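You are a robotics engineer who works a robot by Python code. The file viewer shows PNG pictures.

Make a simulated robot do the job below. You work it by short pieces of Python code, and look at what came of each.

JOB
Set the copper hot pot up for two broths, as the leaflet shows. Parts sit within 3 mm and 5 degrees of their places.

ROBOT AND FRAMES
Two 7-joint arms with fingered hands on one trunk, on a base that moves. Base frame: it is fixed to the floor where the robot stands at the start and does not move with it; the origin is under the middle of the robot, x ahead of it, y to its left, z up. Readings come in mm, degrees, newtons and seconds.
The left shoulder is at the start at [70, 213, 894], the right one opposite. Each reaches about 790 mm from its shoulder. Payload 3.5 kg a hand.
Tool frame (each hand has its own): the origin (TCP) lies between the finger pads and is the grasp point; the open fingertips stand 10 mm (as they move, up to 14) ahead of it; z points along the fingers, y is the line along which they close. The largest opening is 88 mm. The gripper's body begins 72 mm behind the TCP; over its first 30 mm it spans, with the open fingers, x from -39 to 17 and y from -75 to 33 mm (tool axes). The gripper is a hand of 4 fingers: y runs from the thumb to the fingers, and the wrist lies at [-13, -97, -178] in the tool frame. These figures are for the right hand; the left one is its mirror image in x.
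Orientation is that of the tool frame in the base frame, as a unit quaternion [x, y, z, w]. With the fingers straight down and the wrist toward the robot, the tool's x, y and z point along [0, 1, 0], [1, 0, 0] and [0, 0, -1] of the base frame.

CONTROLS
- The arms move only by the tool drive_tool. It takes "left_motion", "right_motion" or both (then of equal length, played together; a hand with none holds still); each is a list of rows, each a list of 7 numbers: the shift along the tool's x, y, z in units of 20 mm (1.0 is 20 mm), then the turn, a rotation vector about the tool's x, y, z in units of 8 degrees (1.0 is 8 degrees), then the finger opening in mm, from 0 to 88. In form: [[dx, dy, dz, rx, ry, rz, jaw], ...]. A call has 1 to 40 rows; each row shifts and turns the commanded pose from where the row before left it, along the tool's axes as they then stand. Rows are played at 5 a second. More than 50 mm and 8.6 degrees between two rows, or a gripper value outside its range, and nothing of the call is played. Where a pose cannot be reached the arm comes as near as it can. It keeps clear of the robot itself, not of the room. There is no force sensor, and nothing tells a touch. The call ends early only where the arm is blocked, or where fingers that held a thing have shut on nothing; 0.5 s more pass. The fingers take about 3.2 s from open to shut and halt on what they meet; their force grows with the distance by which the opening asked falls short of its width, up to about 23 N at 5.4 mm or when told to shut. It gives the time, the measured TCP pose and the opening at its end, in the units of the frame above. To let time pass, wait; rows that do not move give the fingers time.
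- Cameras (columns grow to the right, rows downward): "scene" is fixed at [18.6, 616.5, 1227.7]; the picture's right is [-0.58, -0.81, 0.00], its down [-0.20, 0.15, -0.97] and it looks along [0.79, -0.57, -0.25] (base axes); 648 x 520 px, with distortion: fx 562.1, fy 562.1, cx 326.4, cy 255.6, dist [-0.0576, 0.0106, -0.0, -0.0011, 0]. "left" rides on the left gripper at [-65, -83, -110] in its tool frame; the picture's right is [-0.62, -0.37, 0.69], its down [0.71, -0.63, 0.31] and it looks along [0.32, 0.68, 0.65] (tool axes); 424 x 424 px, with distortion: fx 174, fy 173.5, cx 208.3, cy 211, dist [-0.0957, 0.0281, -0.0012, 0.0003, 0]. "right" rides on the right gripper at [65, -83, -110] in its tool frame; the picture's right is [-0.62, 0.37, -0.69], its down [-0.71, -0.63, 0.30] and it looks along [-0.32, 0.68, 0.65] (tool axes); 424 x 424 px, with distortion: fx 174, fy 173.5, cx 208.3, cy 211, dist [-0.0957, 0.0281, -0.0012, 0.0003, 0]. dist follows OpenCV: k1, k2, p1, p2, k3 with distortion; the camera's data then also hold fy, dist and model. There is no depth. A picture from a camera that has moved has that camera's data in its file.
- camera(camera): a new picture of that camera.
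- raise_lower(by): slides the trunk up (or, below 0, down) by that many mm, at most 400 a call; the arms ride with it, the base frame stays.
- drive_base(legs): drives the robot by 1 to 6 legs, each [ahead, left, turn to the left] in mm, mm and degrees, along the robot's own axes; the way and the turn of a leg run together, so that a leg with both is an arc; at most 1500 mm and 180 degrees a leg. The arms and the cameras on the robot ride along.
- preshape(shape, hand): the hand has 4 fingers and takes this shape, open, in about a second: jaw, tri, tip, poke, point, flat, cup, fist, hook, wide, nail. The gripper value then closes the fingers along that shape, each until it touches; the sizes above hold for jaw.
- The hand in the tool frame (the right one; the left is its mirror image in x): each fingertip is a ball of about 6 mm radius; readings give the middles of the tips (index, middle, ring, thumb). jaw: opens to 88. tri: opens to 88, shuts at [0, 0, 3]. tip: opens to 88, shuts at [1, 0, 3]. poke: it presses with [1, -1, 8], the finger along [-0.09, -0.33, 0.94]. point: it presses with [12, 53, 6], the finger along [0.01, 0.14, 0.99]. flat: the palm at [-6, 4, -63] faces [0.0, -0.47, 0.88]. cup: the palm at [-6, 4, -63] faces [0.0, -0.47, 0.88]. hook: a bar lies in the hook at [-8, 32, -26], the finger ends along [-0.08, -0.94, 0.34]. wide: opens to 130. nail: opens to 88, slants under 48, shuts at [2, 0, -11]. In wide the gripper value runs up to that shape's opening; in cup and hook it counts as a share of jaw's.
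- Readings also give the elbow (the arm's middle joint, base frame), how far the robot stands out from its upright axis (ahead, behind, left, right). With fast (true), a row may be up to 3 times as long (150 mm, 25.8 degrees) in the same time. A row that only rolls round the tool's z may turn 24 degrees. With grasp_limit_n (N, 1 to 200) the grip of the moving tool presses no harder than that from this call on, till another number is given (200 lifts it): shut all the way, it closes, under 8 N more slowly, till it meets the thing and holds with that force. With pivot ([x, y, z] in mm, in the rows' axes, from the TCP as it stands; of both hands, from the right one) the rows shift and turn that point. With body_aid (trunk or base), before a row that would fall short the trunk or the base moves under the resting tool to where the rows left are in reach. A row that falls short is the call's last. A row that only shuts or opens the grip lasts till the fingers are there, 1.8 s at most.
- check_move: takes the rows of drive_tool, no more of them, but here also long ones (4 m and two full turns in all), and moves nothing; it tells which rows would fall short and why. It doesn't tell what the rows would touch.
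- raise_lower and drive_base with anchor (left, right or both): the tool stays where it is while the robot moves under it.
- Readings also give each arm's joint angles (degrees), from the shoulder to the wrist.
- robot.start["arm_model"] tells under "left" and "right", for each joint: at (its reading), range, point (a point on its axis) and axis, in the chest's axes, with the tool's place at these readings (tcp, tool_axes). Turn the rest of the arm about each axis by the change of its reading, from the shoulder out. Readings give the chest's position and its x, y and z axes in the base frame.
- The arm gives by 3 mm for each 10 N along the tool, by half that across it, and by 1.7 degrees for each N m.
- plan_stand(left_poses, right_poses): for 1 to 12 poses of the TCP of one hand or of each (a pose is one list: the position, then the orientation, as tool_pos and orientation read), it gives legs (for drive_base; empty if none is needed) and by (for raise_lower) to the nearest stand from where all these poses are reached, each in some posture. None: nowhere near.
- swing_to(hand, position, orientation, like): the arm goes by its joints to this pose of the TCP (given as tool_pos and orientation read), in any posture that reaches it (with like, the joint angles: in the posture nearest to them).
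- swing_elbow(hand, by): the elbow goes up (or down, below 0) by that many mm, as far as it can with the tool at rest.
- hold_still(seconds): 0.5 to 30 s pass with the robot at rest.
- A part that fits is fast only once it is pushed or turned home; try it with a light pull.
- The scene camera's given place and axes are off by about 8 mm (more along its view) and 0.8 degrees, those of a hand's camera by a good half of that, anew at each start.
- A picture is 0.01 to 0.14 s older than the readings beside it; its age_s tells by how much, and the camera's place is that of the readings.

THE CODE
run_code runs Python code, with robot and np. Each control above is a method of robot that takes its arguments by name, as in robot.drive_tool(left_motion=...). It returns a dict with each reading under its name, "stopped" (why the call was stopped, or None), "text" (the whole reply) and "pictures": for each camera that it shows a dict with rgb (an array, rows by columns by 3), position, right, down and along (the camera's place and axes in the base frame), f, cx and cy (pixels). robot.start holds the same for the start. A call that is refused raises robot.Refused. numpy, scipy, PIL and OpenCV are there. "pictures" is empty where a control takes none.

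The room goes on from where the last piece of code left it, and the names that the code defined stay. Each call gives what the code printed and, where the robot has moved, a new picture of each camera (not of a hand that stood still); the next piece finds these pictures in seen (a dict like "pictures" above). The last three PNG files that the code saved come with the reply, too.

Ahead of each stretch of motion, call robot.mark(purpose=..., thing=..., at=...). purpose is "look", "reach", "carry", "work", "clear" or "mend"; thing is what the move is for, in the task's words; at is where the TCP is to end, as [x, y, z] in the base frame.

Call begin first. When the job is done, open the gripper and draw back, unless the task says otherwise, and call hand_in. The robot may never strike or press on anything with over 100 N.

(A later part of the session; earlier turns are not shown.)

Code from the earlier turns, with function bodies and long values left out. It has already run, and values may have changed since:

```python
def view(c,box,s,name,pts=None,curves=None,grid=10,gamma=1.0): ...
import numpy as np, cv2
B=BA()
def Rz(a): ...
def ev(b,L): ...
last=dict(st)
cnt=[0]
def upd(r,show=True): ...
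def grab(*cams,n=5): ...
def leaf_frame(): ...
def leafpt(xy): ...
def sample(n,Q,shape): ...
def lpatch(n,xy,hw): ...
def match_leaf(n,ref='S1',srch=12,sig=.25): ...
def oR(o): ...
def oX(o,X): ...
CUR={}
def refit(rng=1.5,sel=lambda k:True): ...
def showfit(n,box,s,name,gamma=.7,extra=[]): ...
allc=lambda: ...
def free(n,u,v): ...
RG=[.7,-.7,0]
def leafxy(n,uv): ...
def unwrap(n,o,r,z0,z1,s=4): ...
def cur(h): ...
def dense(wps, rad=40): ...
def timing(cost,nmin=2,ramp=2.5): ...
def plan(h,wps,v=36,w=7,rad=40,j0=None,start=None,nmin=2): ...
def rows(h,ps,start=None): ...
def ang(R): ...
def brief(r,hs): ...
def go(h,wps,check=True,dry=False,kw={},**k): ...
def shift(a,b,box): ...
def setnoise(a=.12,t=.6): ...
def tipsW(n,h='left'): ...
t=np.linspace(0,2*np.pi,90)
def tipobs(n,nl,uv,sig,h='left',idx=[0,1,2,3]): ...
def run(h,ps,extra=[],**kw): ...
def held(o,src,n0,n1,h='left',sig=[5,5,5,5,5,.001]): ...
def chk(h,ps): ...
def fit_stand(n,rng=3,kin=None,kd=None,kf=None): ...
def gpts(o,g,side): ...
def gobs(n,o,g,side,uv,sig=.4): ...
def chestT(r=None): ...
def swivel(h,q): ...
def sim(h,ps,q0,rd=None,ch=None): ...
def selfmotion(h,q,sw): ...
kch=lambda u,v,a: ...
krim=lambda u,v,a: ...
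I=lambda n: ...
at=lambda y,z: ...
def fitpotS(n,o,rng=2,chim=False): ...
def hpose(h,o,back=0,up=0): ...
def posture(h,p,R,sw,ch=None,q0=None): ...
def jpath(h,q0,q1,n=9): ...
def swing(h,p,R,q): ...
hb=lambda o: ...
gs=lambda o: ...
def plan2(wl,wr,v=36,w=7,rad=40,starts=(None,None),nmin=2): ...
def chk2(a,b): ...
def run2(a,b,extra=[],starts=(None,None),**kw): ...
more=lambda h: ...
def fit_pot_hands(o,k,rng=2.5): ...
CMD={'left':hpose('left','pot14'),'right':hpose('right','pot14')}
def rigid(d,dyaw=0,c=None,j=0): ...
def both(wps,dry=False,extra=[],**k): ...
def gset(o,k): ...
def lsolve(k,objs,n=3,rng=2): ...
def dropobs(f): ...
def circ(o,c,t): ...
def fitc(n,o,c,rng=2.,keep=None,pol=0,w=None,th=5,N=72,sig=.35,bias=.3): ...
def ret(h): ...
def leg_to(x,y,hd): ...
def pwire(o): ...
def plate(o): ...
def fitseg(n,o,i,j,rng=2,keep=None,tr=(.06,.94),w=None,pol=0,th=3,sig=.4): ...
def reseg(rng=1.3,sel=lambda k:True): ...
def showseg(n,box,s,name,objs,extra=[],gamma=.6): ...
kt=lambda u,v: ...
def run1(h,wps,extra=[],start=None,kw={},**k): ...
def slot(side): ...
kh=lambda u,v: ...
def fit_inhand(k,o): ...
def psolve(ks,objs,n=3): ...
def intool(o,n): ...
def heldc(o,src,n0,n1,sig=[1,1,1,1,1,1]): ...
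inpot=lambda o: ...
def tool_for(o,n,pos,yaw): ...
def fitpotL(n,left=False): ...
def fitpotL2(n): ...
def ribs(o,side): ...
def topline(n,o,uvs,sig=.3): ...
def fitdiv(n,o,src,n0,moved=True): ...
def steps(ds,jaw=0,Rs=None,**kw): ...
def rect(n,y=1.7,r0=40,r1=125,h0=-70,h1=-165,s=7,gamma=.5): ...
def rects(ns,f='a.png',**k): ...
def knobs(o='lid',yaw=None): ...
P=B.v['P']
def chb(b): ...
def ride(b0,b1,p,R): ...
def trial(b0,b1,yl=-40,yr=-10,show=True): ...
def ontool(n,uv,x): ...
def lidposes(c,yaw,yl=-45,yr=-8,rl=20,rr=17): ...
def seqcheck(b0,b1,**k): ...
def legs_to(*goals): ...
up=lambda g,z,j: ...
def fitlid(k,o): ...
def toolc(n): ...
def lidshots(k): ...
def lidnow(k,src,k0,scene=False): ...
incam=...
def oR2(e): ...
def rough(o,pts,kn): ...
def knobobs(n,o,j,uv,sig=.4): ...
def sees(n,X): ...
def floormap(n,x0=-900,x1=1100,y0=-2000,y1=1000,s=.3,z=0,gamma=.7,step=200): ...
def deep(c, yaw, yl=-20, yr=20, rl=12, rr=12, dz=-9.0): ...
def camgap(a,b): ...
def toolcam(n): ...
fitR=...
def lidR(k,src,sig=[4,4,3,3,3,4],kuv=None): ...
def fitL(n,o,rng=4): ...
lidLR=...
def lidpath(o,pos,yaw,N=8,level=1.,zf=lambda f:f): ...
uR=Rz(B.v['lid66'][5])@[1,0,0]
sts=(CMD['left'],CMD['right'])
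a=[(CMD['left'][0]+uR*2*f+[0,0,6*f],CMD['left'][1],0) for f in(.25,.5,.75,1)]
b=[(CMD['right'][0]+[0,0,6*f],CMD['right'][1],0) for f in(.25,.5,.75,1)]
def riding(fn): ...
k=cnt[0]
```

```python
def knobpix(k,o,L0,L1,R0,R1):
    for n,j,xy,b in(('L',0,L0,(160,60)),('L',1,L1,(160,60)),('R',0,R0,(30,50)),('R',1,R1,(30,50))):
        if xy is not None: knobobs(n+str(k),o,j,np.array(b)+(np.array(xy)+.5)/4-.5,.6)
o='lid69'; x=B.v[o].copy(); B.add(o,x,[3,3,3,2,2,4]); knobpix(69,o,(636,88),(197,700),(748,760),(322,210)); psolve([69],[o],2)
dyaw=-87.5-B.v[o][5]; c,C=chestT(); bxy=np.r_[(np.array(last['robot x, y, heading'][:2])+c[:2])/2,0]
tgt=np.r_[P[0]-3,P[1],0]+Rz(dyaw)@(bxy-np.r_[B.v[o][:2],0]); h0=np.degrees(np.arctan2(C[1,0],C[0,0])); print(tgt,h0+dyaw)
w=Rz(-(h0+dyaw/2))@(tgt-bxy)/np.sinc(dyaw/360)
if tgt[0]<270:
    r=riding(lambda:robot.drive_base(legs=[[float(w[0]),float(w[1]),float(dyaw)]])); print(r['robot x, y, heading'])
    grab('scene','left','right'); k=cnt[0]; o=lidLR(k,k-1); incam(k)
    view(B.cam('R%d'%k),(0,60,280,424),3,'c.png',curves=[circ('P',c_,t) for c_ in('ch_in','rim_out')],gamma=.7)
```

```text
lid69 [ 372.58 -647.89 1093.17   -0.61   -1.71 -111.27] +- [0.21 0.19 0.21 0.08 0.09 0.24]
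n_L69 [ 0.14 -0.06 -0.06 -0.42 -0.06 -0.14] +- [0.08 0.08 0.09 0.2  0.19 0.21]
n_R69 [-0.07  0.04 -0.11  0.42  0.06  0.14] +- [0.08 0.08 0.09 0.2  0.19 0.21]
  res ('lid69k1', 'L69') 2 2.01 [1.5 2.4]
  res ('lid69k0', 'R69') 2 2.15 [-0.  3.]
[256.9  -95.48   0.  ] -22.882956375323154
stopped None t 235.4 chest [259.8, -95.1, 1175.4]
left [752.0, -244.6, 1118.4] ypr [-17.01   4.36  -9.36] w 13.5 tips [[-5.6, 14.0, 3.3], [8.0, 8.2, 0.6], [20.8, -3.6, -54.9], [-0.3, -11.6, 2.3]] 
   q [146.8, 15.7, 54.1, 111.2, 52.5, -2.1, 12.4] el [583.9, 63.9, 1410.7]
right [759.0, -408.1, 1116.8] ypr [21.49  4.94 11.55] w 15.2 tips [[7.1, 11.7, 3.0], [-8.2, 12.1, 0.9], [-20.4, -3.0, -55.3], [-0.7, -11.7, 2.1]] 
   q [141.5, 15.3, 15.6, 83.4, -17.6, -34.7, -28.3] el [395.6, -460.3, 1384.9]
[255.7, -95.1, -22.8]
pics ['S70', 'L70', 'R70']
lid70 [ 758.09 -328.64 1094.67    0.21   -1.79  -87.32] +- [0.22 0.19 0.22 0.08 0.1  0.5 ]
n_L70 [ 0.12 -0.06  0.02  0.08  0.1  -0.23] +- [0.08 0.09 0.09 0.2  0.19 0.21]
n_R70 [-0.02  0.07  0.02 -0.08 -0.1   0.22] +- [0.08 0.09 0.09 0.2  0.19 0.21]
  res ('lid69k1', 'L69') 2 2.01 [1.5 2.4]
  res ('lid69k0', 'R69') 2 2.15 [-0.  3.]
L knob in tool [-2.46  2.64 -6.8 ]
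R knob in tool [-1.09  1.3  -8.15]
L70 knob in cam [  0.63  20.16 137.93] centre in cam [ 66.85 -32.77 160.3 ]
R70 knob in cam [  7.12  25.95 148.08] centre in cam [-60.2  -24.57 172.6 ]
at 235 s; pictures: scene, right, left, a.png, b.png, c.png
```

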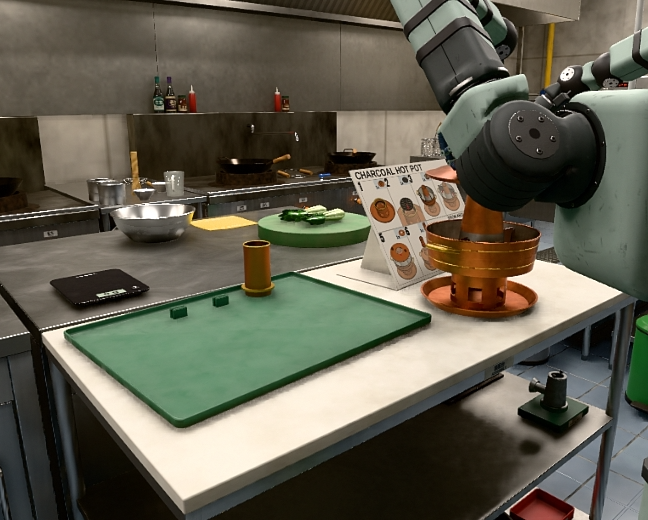

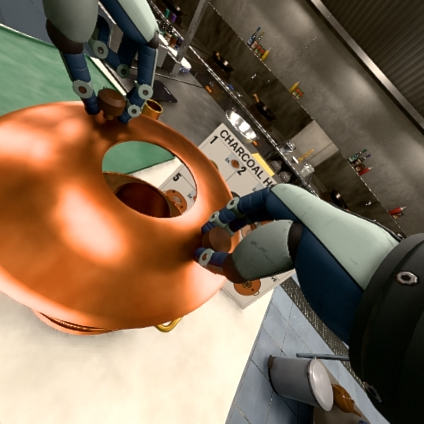

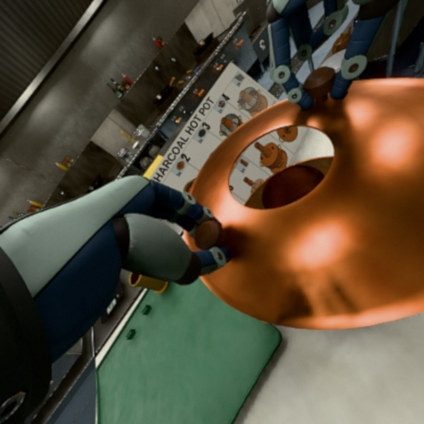

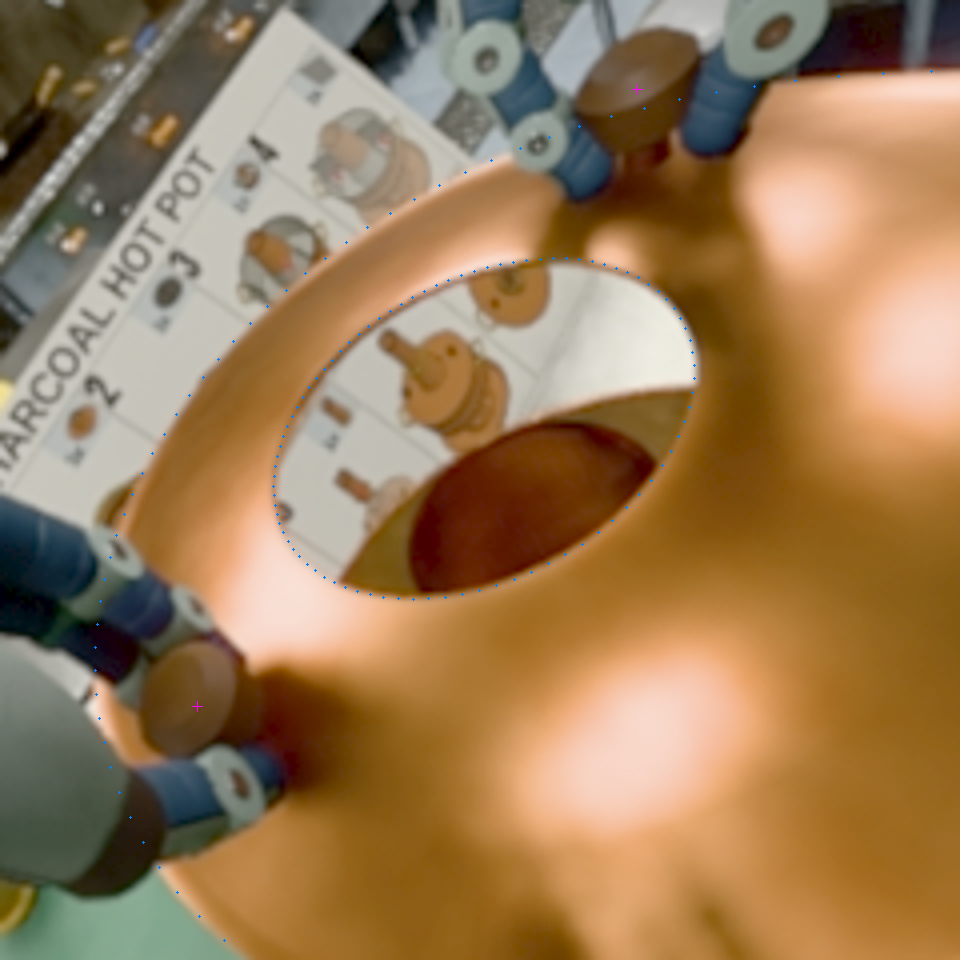

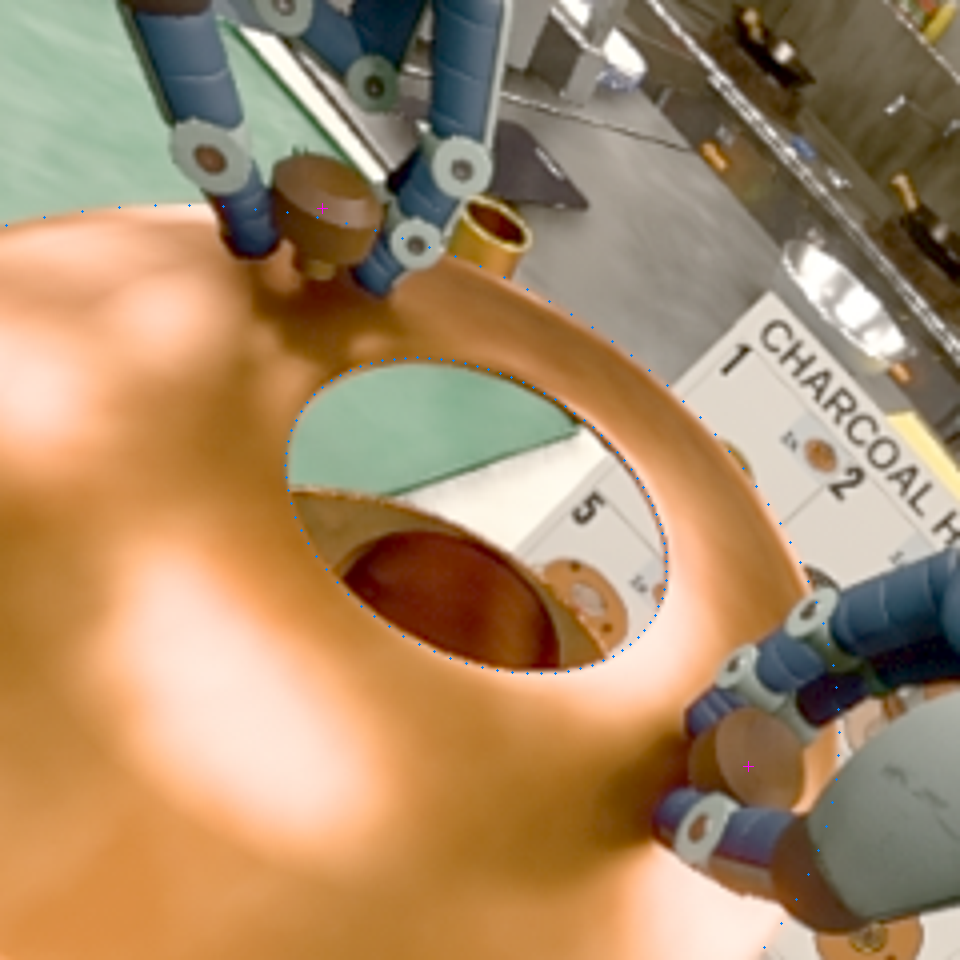

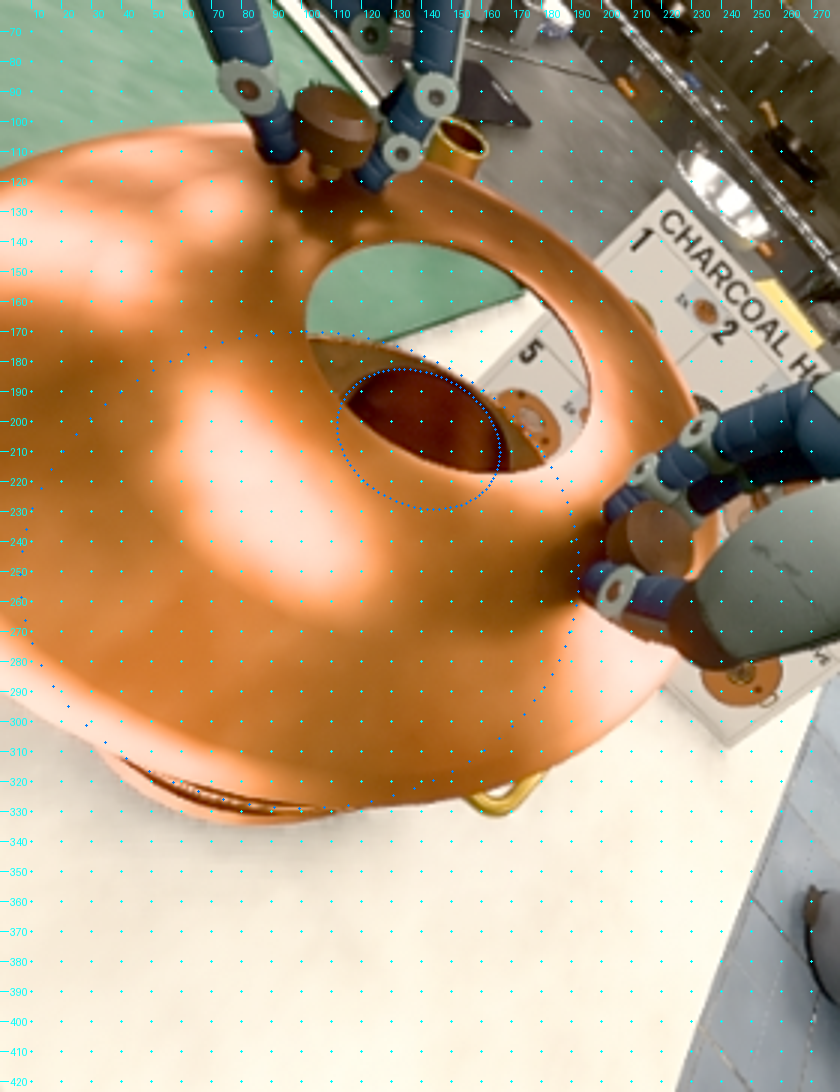

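```python
for q in [('lid69k1','L69'),('lid69k0','R69')]: B.obs.pop(q,None)
w1=lidpath('lid70',np.r_[P[:2],1066],-87.5,N=1)[0]; w2=[(p-[0,0,58],R,0) for p,R,_ in w1]
r=both([w1,w2],v=14,rad=10)
if r:
    grab('scene','left','right'); k=cnt[0]
    def lidpot(k,src):
        o='lid%d'%k
        if isinstance(src,str): B.add(o,B.v[src].copy(),[3,3,3,2,2,.5])
        else: heldc(o,'lid%d'%src,'R%d'%src,'R%d'%k,[3,3,3,2,2,.5])
        for n,f in(('L%d'%k,fitL),('R%d'%k,fitR)):
            f(n,o,4); CUR.pop((n,o,'lid_in')); B.obs.pop((o+'lid_in',n))
        return o
    o=lidpot(k,k-1); print(B.v[o])
    for n,f in(('L%d'%k,'a.png'),('R%d'%k,'b.png')):
        view(B.cam(n),(140,50,424,350) if n[0]=='L' else (0,50,284,350),3.6,f,pts=B.proj(n,knobs(o)),curves=[circ(o,c,t) for c in('lid_out','lid_in')]+[circ('P','ch_in',t)],gamma=.7,grid=0)
    view(B.cam('S%d'%k),(410,160,560,330),6,'c.png',gamma=.7,grid=0,curves=[circ(o,'lid_out',t)])
```

```text
9 every row is in reach
9 rows
stopped None t 238.3 chest [259.6, -95.5, 1175.4]
left [755.2, -246.7, 1031.6] ypr [-16.71   2.59  -9.79] w 15.4 tips [[-6.4, 13.3, 3.1], [7.1, 9.9, 2.3], [20.8, -3.6, -54.9], [-0.7, -10.9, 1.4]] 
   q [136.9, 13.5, 49.5, 114.2, 47.9, 9.7, 15.6] el [616.2, 36.0, 1378.0]
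right [759.7, -410.4, 1030.5] ypr [20.82  3.23 12.12] w 15.2 tips [[7.1, 11.7, 3.0], [-8.2, 12.1, 0.9], [-20.4, -3.0, -55.3], [0.4, -12.1, 1.8]] 
   q [132.8, 14.2, 13.5, 85.7, -18.6, -26.0, -32.6] el [421.3, -465.9, 1352.4]
   err [-2.21  1.81  0.3 ] [-4.57  0.5  -0.91]
pics ['S71', 'L71', 'R71']
[ 757.71 -330.2  1008.38    0.12   -0.25  -87.77]
at 238 s; pictures: scene, right, left, a.png, b.png, c.png
```

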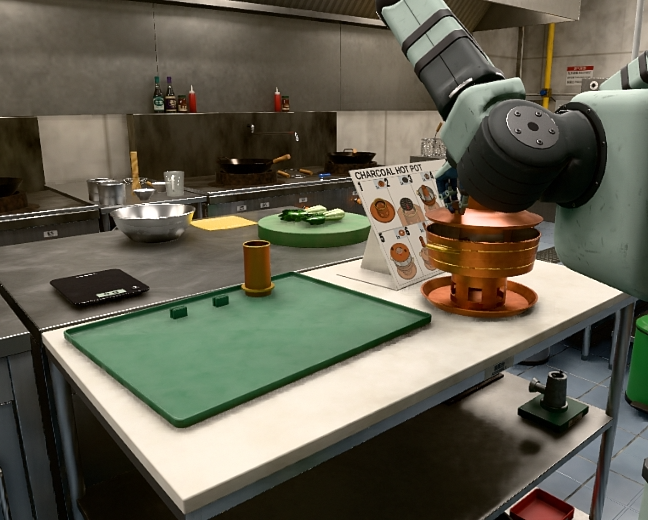

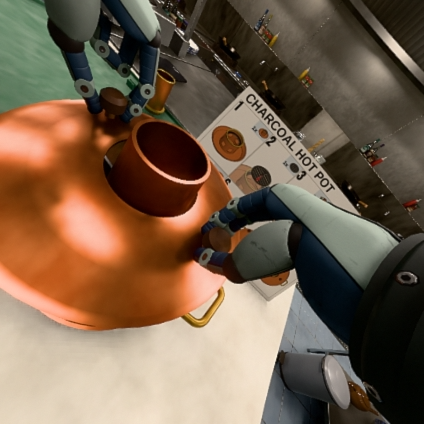

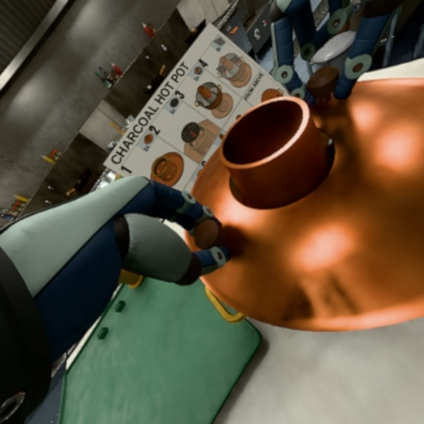

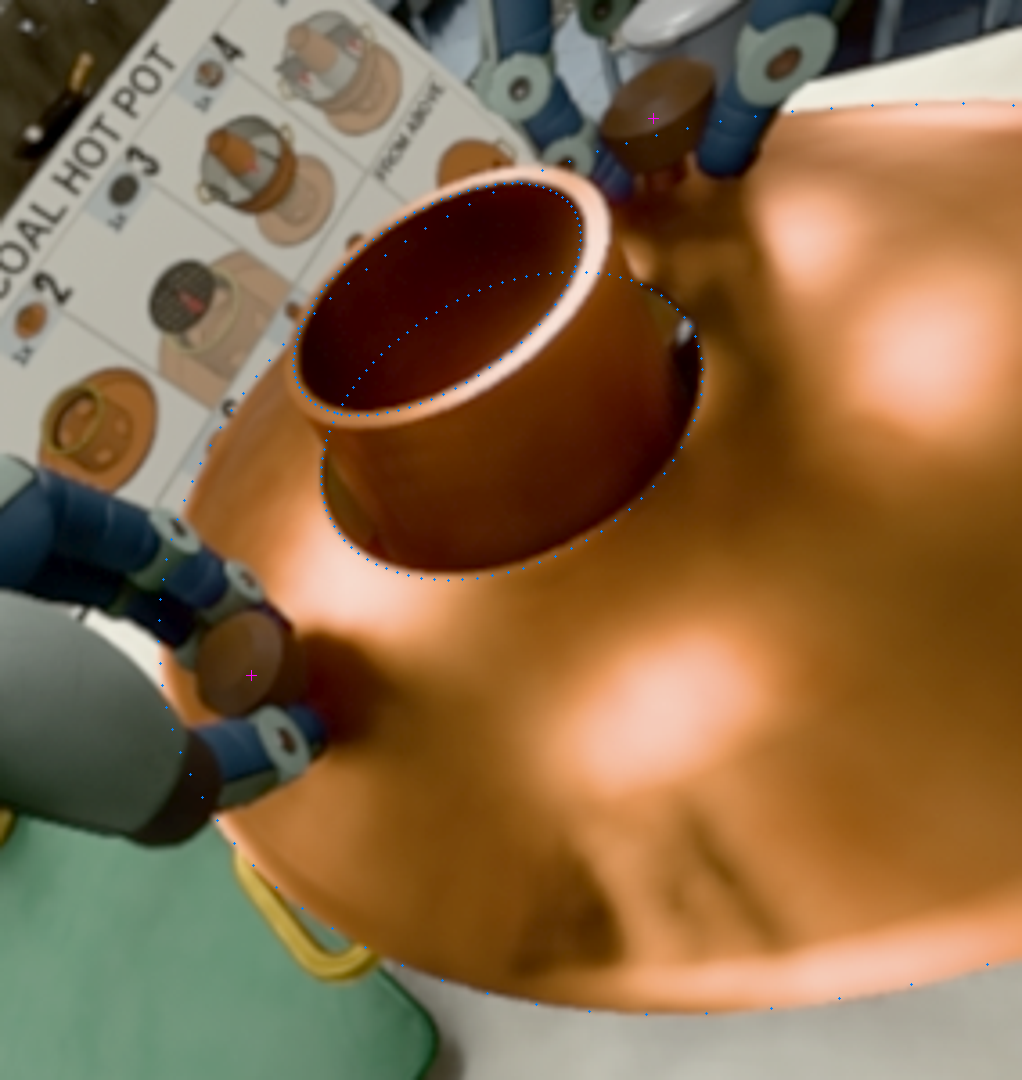

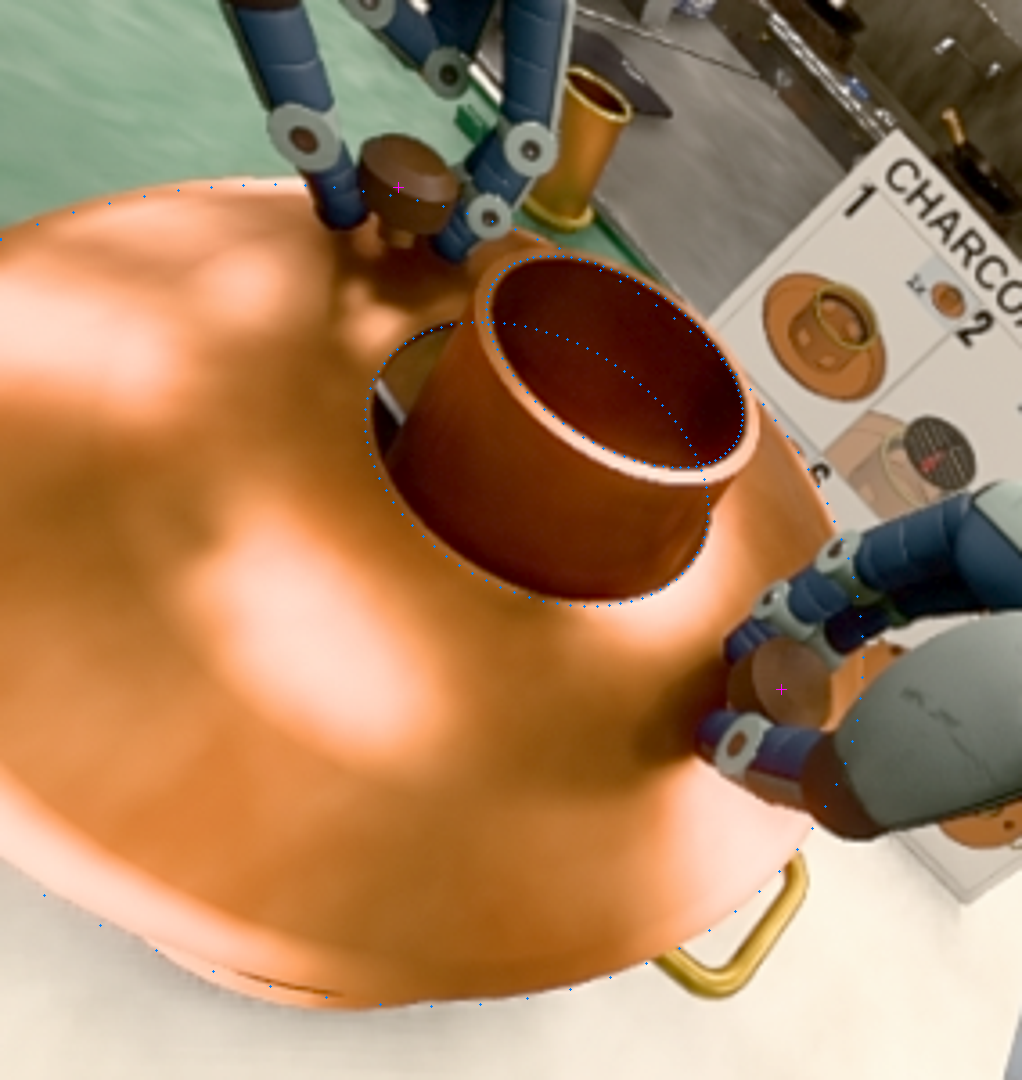

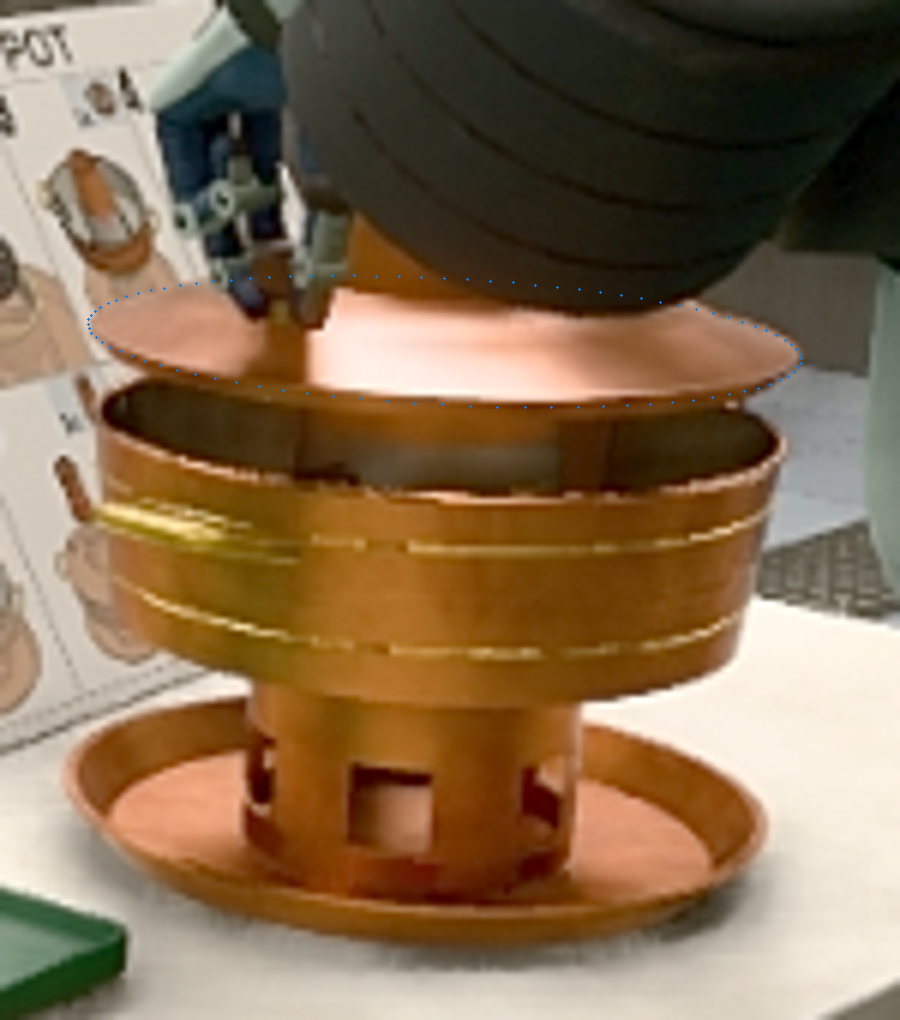

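```python
def lidpot(k,src,sig=[3,3,3,2,2,.5]):
    o='lid%d'%k; L,R='L%d'%k,'R%d'%k
    if isinstance(src,str): B.add(o,B.v[src].copy(),sig)
    else: heldc(o,'lid%d'%src,'R%d'%src,R,sig)
    fitc(L,o,'lid_out',pol=-1,w=RG,rng=4,N=120,keep=lambda u,v,a:(u<420)&((u>362)&(v<120)|(v>300)&(u>255)),th=3)
    fitc(R,o,'lid_out',pol=-1,w=RG,rng=4,N=120,keep=lambda u,v,a:(u>3)&((u<78)&(v<150)|(v>250)&(u<25)|(v>285)&(u>150)),th=3)
    for n in(L,R):
        fitc(n,o,'lid_in',pol=1,w=[1,0,0],rng=3,keep=lambda u,v,a:abs(a)<88); fitc(n,'P','ch_in',pol=1,w=[1,0,0],rng=3)
    psolve([k],[o],3); print('lid - pot',B.v[o][:3]-P[:3],'hole',oX(o,[0,0,19])[0]-P[:3])
    showfit(L,(140,50,424,350),3.6,'a.png',extra=[knobs(o)]); showfit(R,(0,50,284,350),3.6,'b.png',extra=[knobs(o)])
    view(B.cam('S%d'%k),(410,160,560,330),6,'c.png',gamma=.7,grid=0,curves=[circ(o,'lid_out',t)]); return o
o=lidpot(71,70)
off=np.linalg.norm(B.v[o][:2]-P[:2])
if off<4.5:
    w1=lidpath(o,np.r_[P[:2],998],-87.5,N=1)[0]; w2=[(p-[0,0,11],R,0) for p,R,_ in w1]
    r=both([w1,w2],v=7,rad=5)
    if r: grab('scene','left','right'); k=cnt[0]; o=lidpot(k,k-1)
```

```text
lid71 [ 757.92 -329.51 1009.61    0.44    0.32  -87.77] +- [0.12 0.08 0.19 0.08 0.21 0.5 ]
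n_L71 [ 0.01 -0.07  0.09  0.35  0.89 -0.09] +- [0.07 0.09 0.09 0.16 0.09 0.12]
n_R71 [-0.06 -0.04  0.1  -0.44  0.62 -0.05] +- [0.07 0.09 0.09 0.16 0.09 0.13]
lid - pot [ -1.48   2.39 -53.63] hole [ -1.37   2.24 -34.63]
6 every row is in reach
6 rows
stopped None t 240.1 chest [259.8, -96.0, 1175.0]
left [755.4, -248.3, 1007.7] ypr [-16.6    3.   -10.39] w 15.5 tips [[-6.1, 14.0, 2.6], [7.1, 9.9, 2.3], [20.8, -3.6, -54.9], [-0.7, -10.9, 1.4]] 
   q [133.8, 12.5, 48.1, 114.4, 46.5, 13.8, 16.6] el [626.3, 28.6, 1365.1]
right [761.2, -413.8, 1008.1] ypr [21.5   3.47 11.66] w 15.3 tips [[7.1, 11.7, 3.0], [-8.2, 12.1, 0.9], [-20.4, -3.0, -55.3], [0.3, -12.3, 1.9]] 
   q [129.9, 13.9, 13.1, 84.8, -19.4, -24.2, -34.3] el [432.8, -469.8, 1335.4]
   err [-3.    2.43 -0.37] [-4.81 -0.72 -1.36]
pics ['S72', 'L72', 'R72']
lid72 [ 759.67 -331.87  986.91   -0.     -0.1   -87.34] +- [0.12 0.09 0.19 0.07 0.2  0.5 ]
n_L72 [-0.   -0.04 -0.04 -0.19  0.03  0.26] +- [0.06 0.08 0.09 0.16 0.1  0.1 ]
n_R72 [-0.07 -0.09  0.07 -0.33  1.54  1.19] +- [0.06 0.08 0.09 0.16 0.1  0.11]
lid - pot [  0.27   0.03 -76.32] hole [  0.24   0.03 -57.32]
at 240 s; pictures: scene, right, left, a.png, b.png, c.png
```

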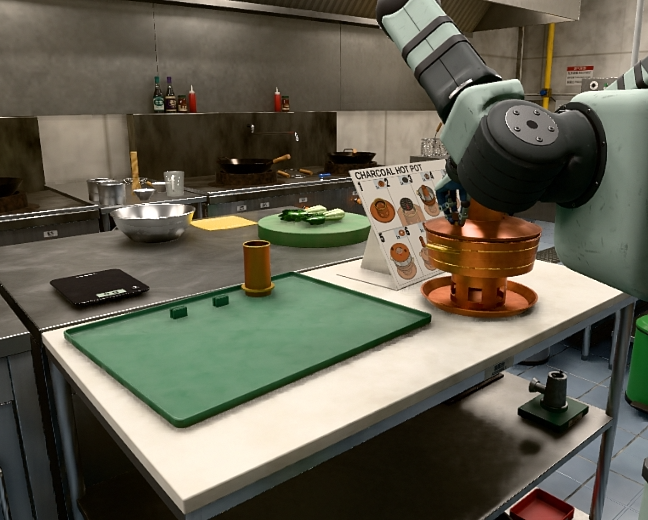

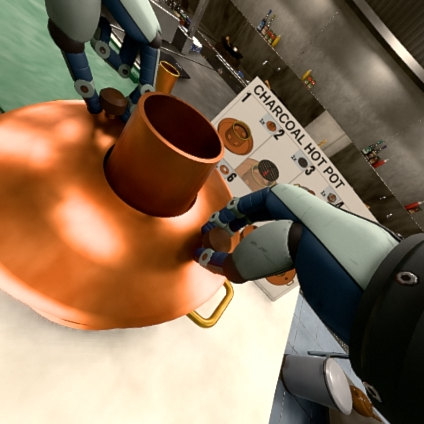

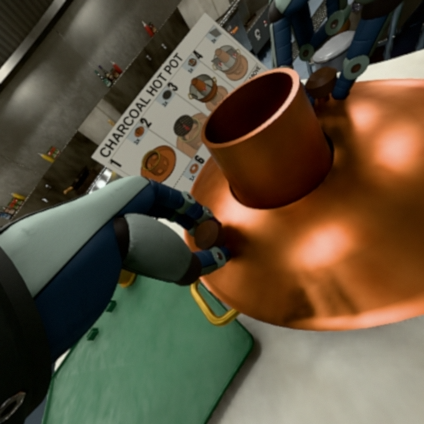

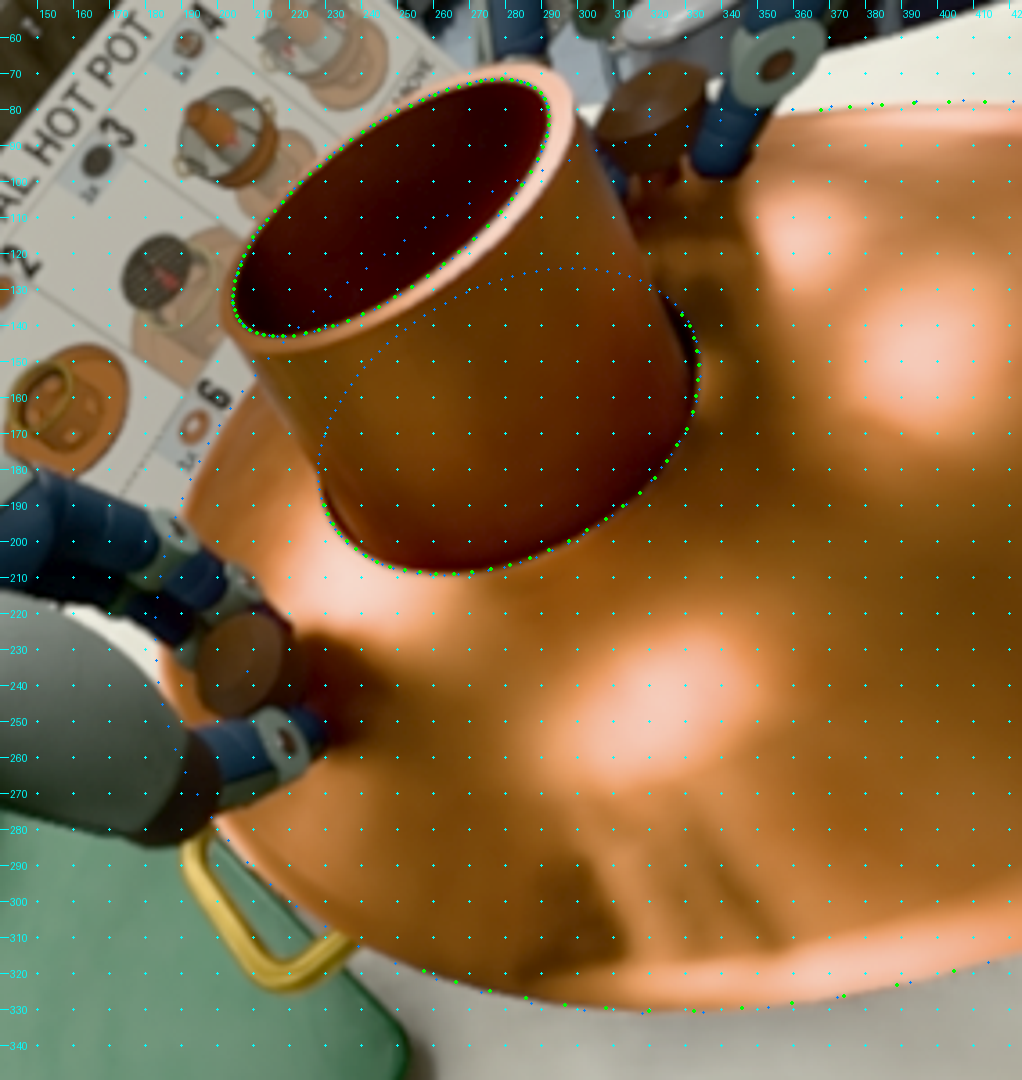

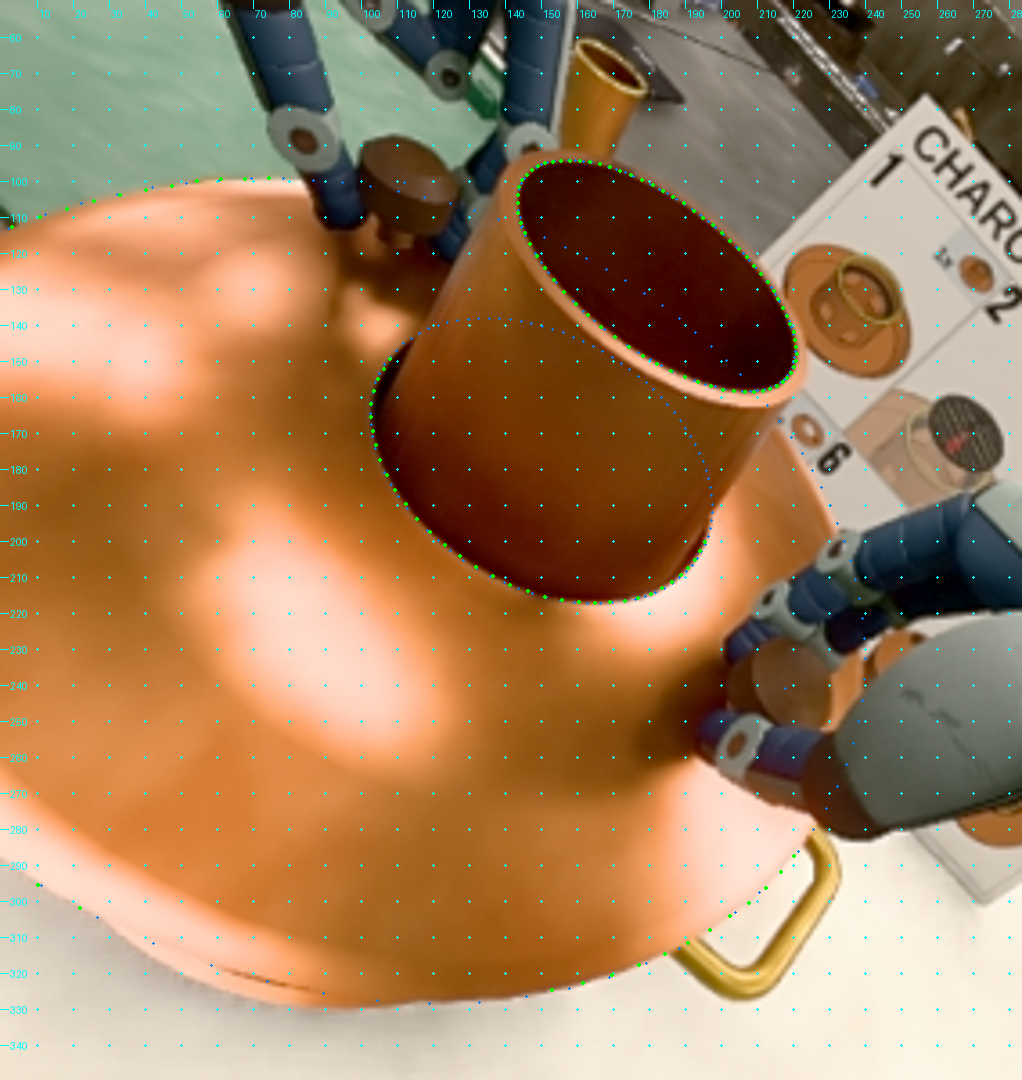

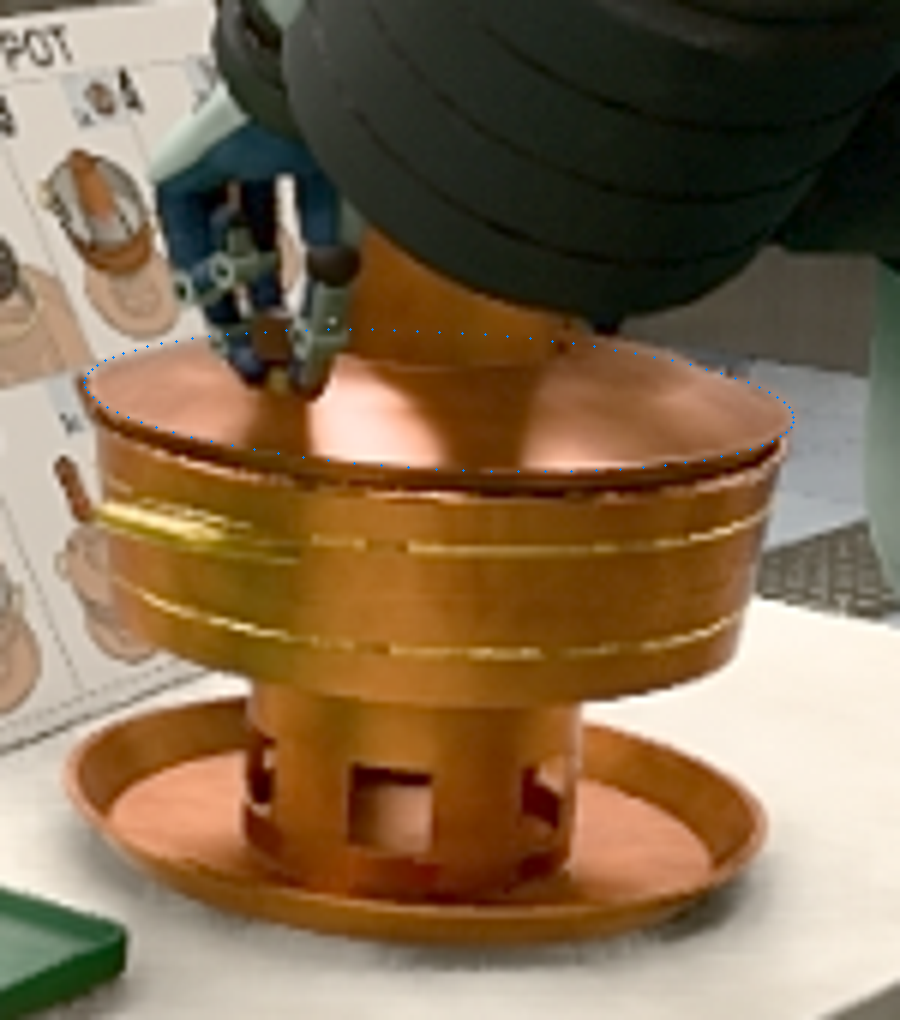

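```python
r=both([rigid([-.2,0,-9.5],.4)],v=4)
grab('scene','left','right'); k=cnt[0]; o=lidpot(k,k-1); incam(k-1); incam(k)
```

```text
5 every row is in reach
5 rows
stopped None t 241.3 chest [257.3, -95.5, 1176.1]
left [753.9, -249.1, 1000.9] ypr [-16.05   3.34 -10.27] w 15.6 tips [[-6.1, 14.0, 2.6], [7.1, 9.9, 2.3], [20.8, -3.6, -54.9], [0.1, -12.7, 2.0]] 
   q [132.8, 11.8, 47.7, 114.4, 46.5, 15.2, 17.6] el [628.2, 20.9, 1361.6]
right [763.1, -412.4, 1000.8] ypr [21.52  3.69 11.54] w 15.7 tips [[5.8, 12.6, 2.6], [-8.2, 12.1, 0.9], [-20.4, -3.0, -55.3], [0.3, -12.3, 1.9]] 
   q [128.7, 13.9, 13.1, 84.5, -19.7, -23.4, -34.8] el [434.0, -470.8, 1333.1]
   err [-3.73  1.66  2.33] [-3.27  0.66  0.84]
pics ['S73', 'L73', 'R73']
lid73 [ 759.8  -332.31  980.06   -0.12   -0.56  -87.36] +- [0.12 0.09 0.2  0.07 0.21 0.5 ]
n_L73 [-0.02 -0.08 -0.05 -0.21 -0.26 -0.1 ] +- [0.06 0.08 0.09 0.16 0.1  0.09]
n_R73 [-0.12 -0.13  0.1  -0.46  0.64 -0.08] +- [0.06 0.08 0.09 0.16 0.1  0.1 ]
lid - pot [  0.4   -0.41 -83.18] hole [  0.22  -0.37 -64.18]
L72 knob in cam [  0.1   19.81 136.43] centre in cam [ 66.7  -32.5  159.11]
R72 knob in cam [  8.17  25.56 147.99] centre in cam [-58.94 -25.38 172.25]
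L73 knob in cam [ -0.15  19.56 136.79] centre in cam [ 66.78 -32.48 159.12]
R73 knob in cam [  7.96  25.96 147.04] centre in cam [-59.16 -24.8  171.65]
at 241 s; pictures: scene, right, left, a.png, b.png, c.png
```

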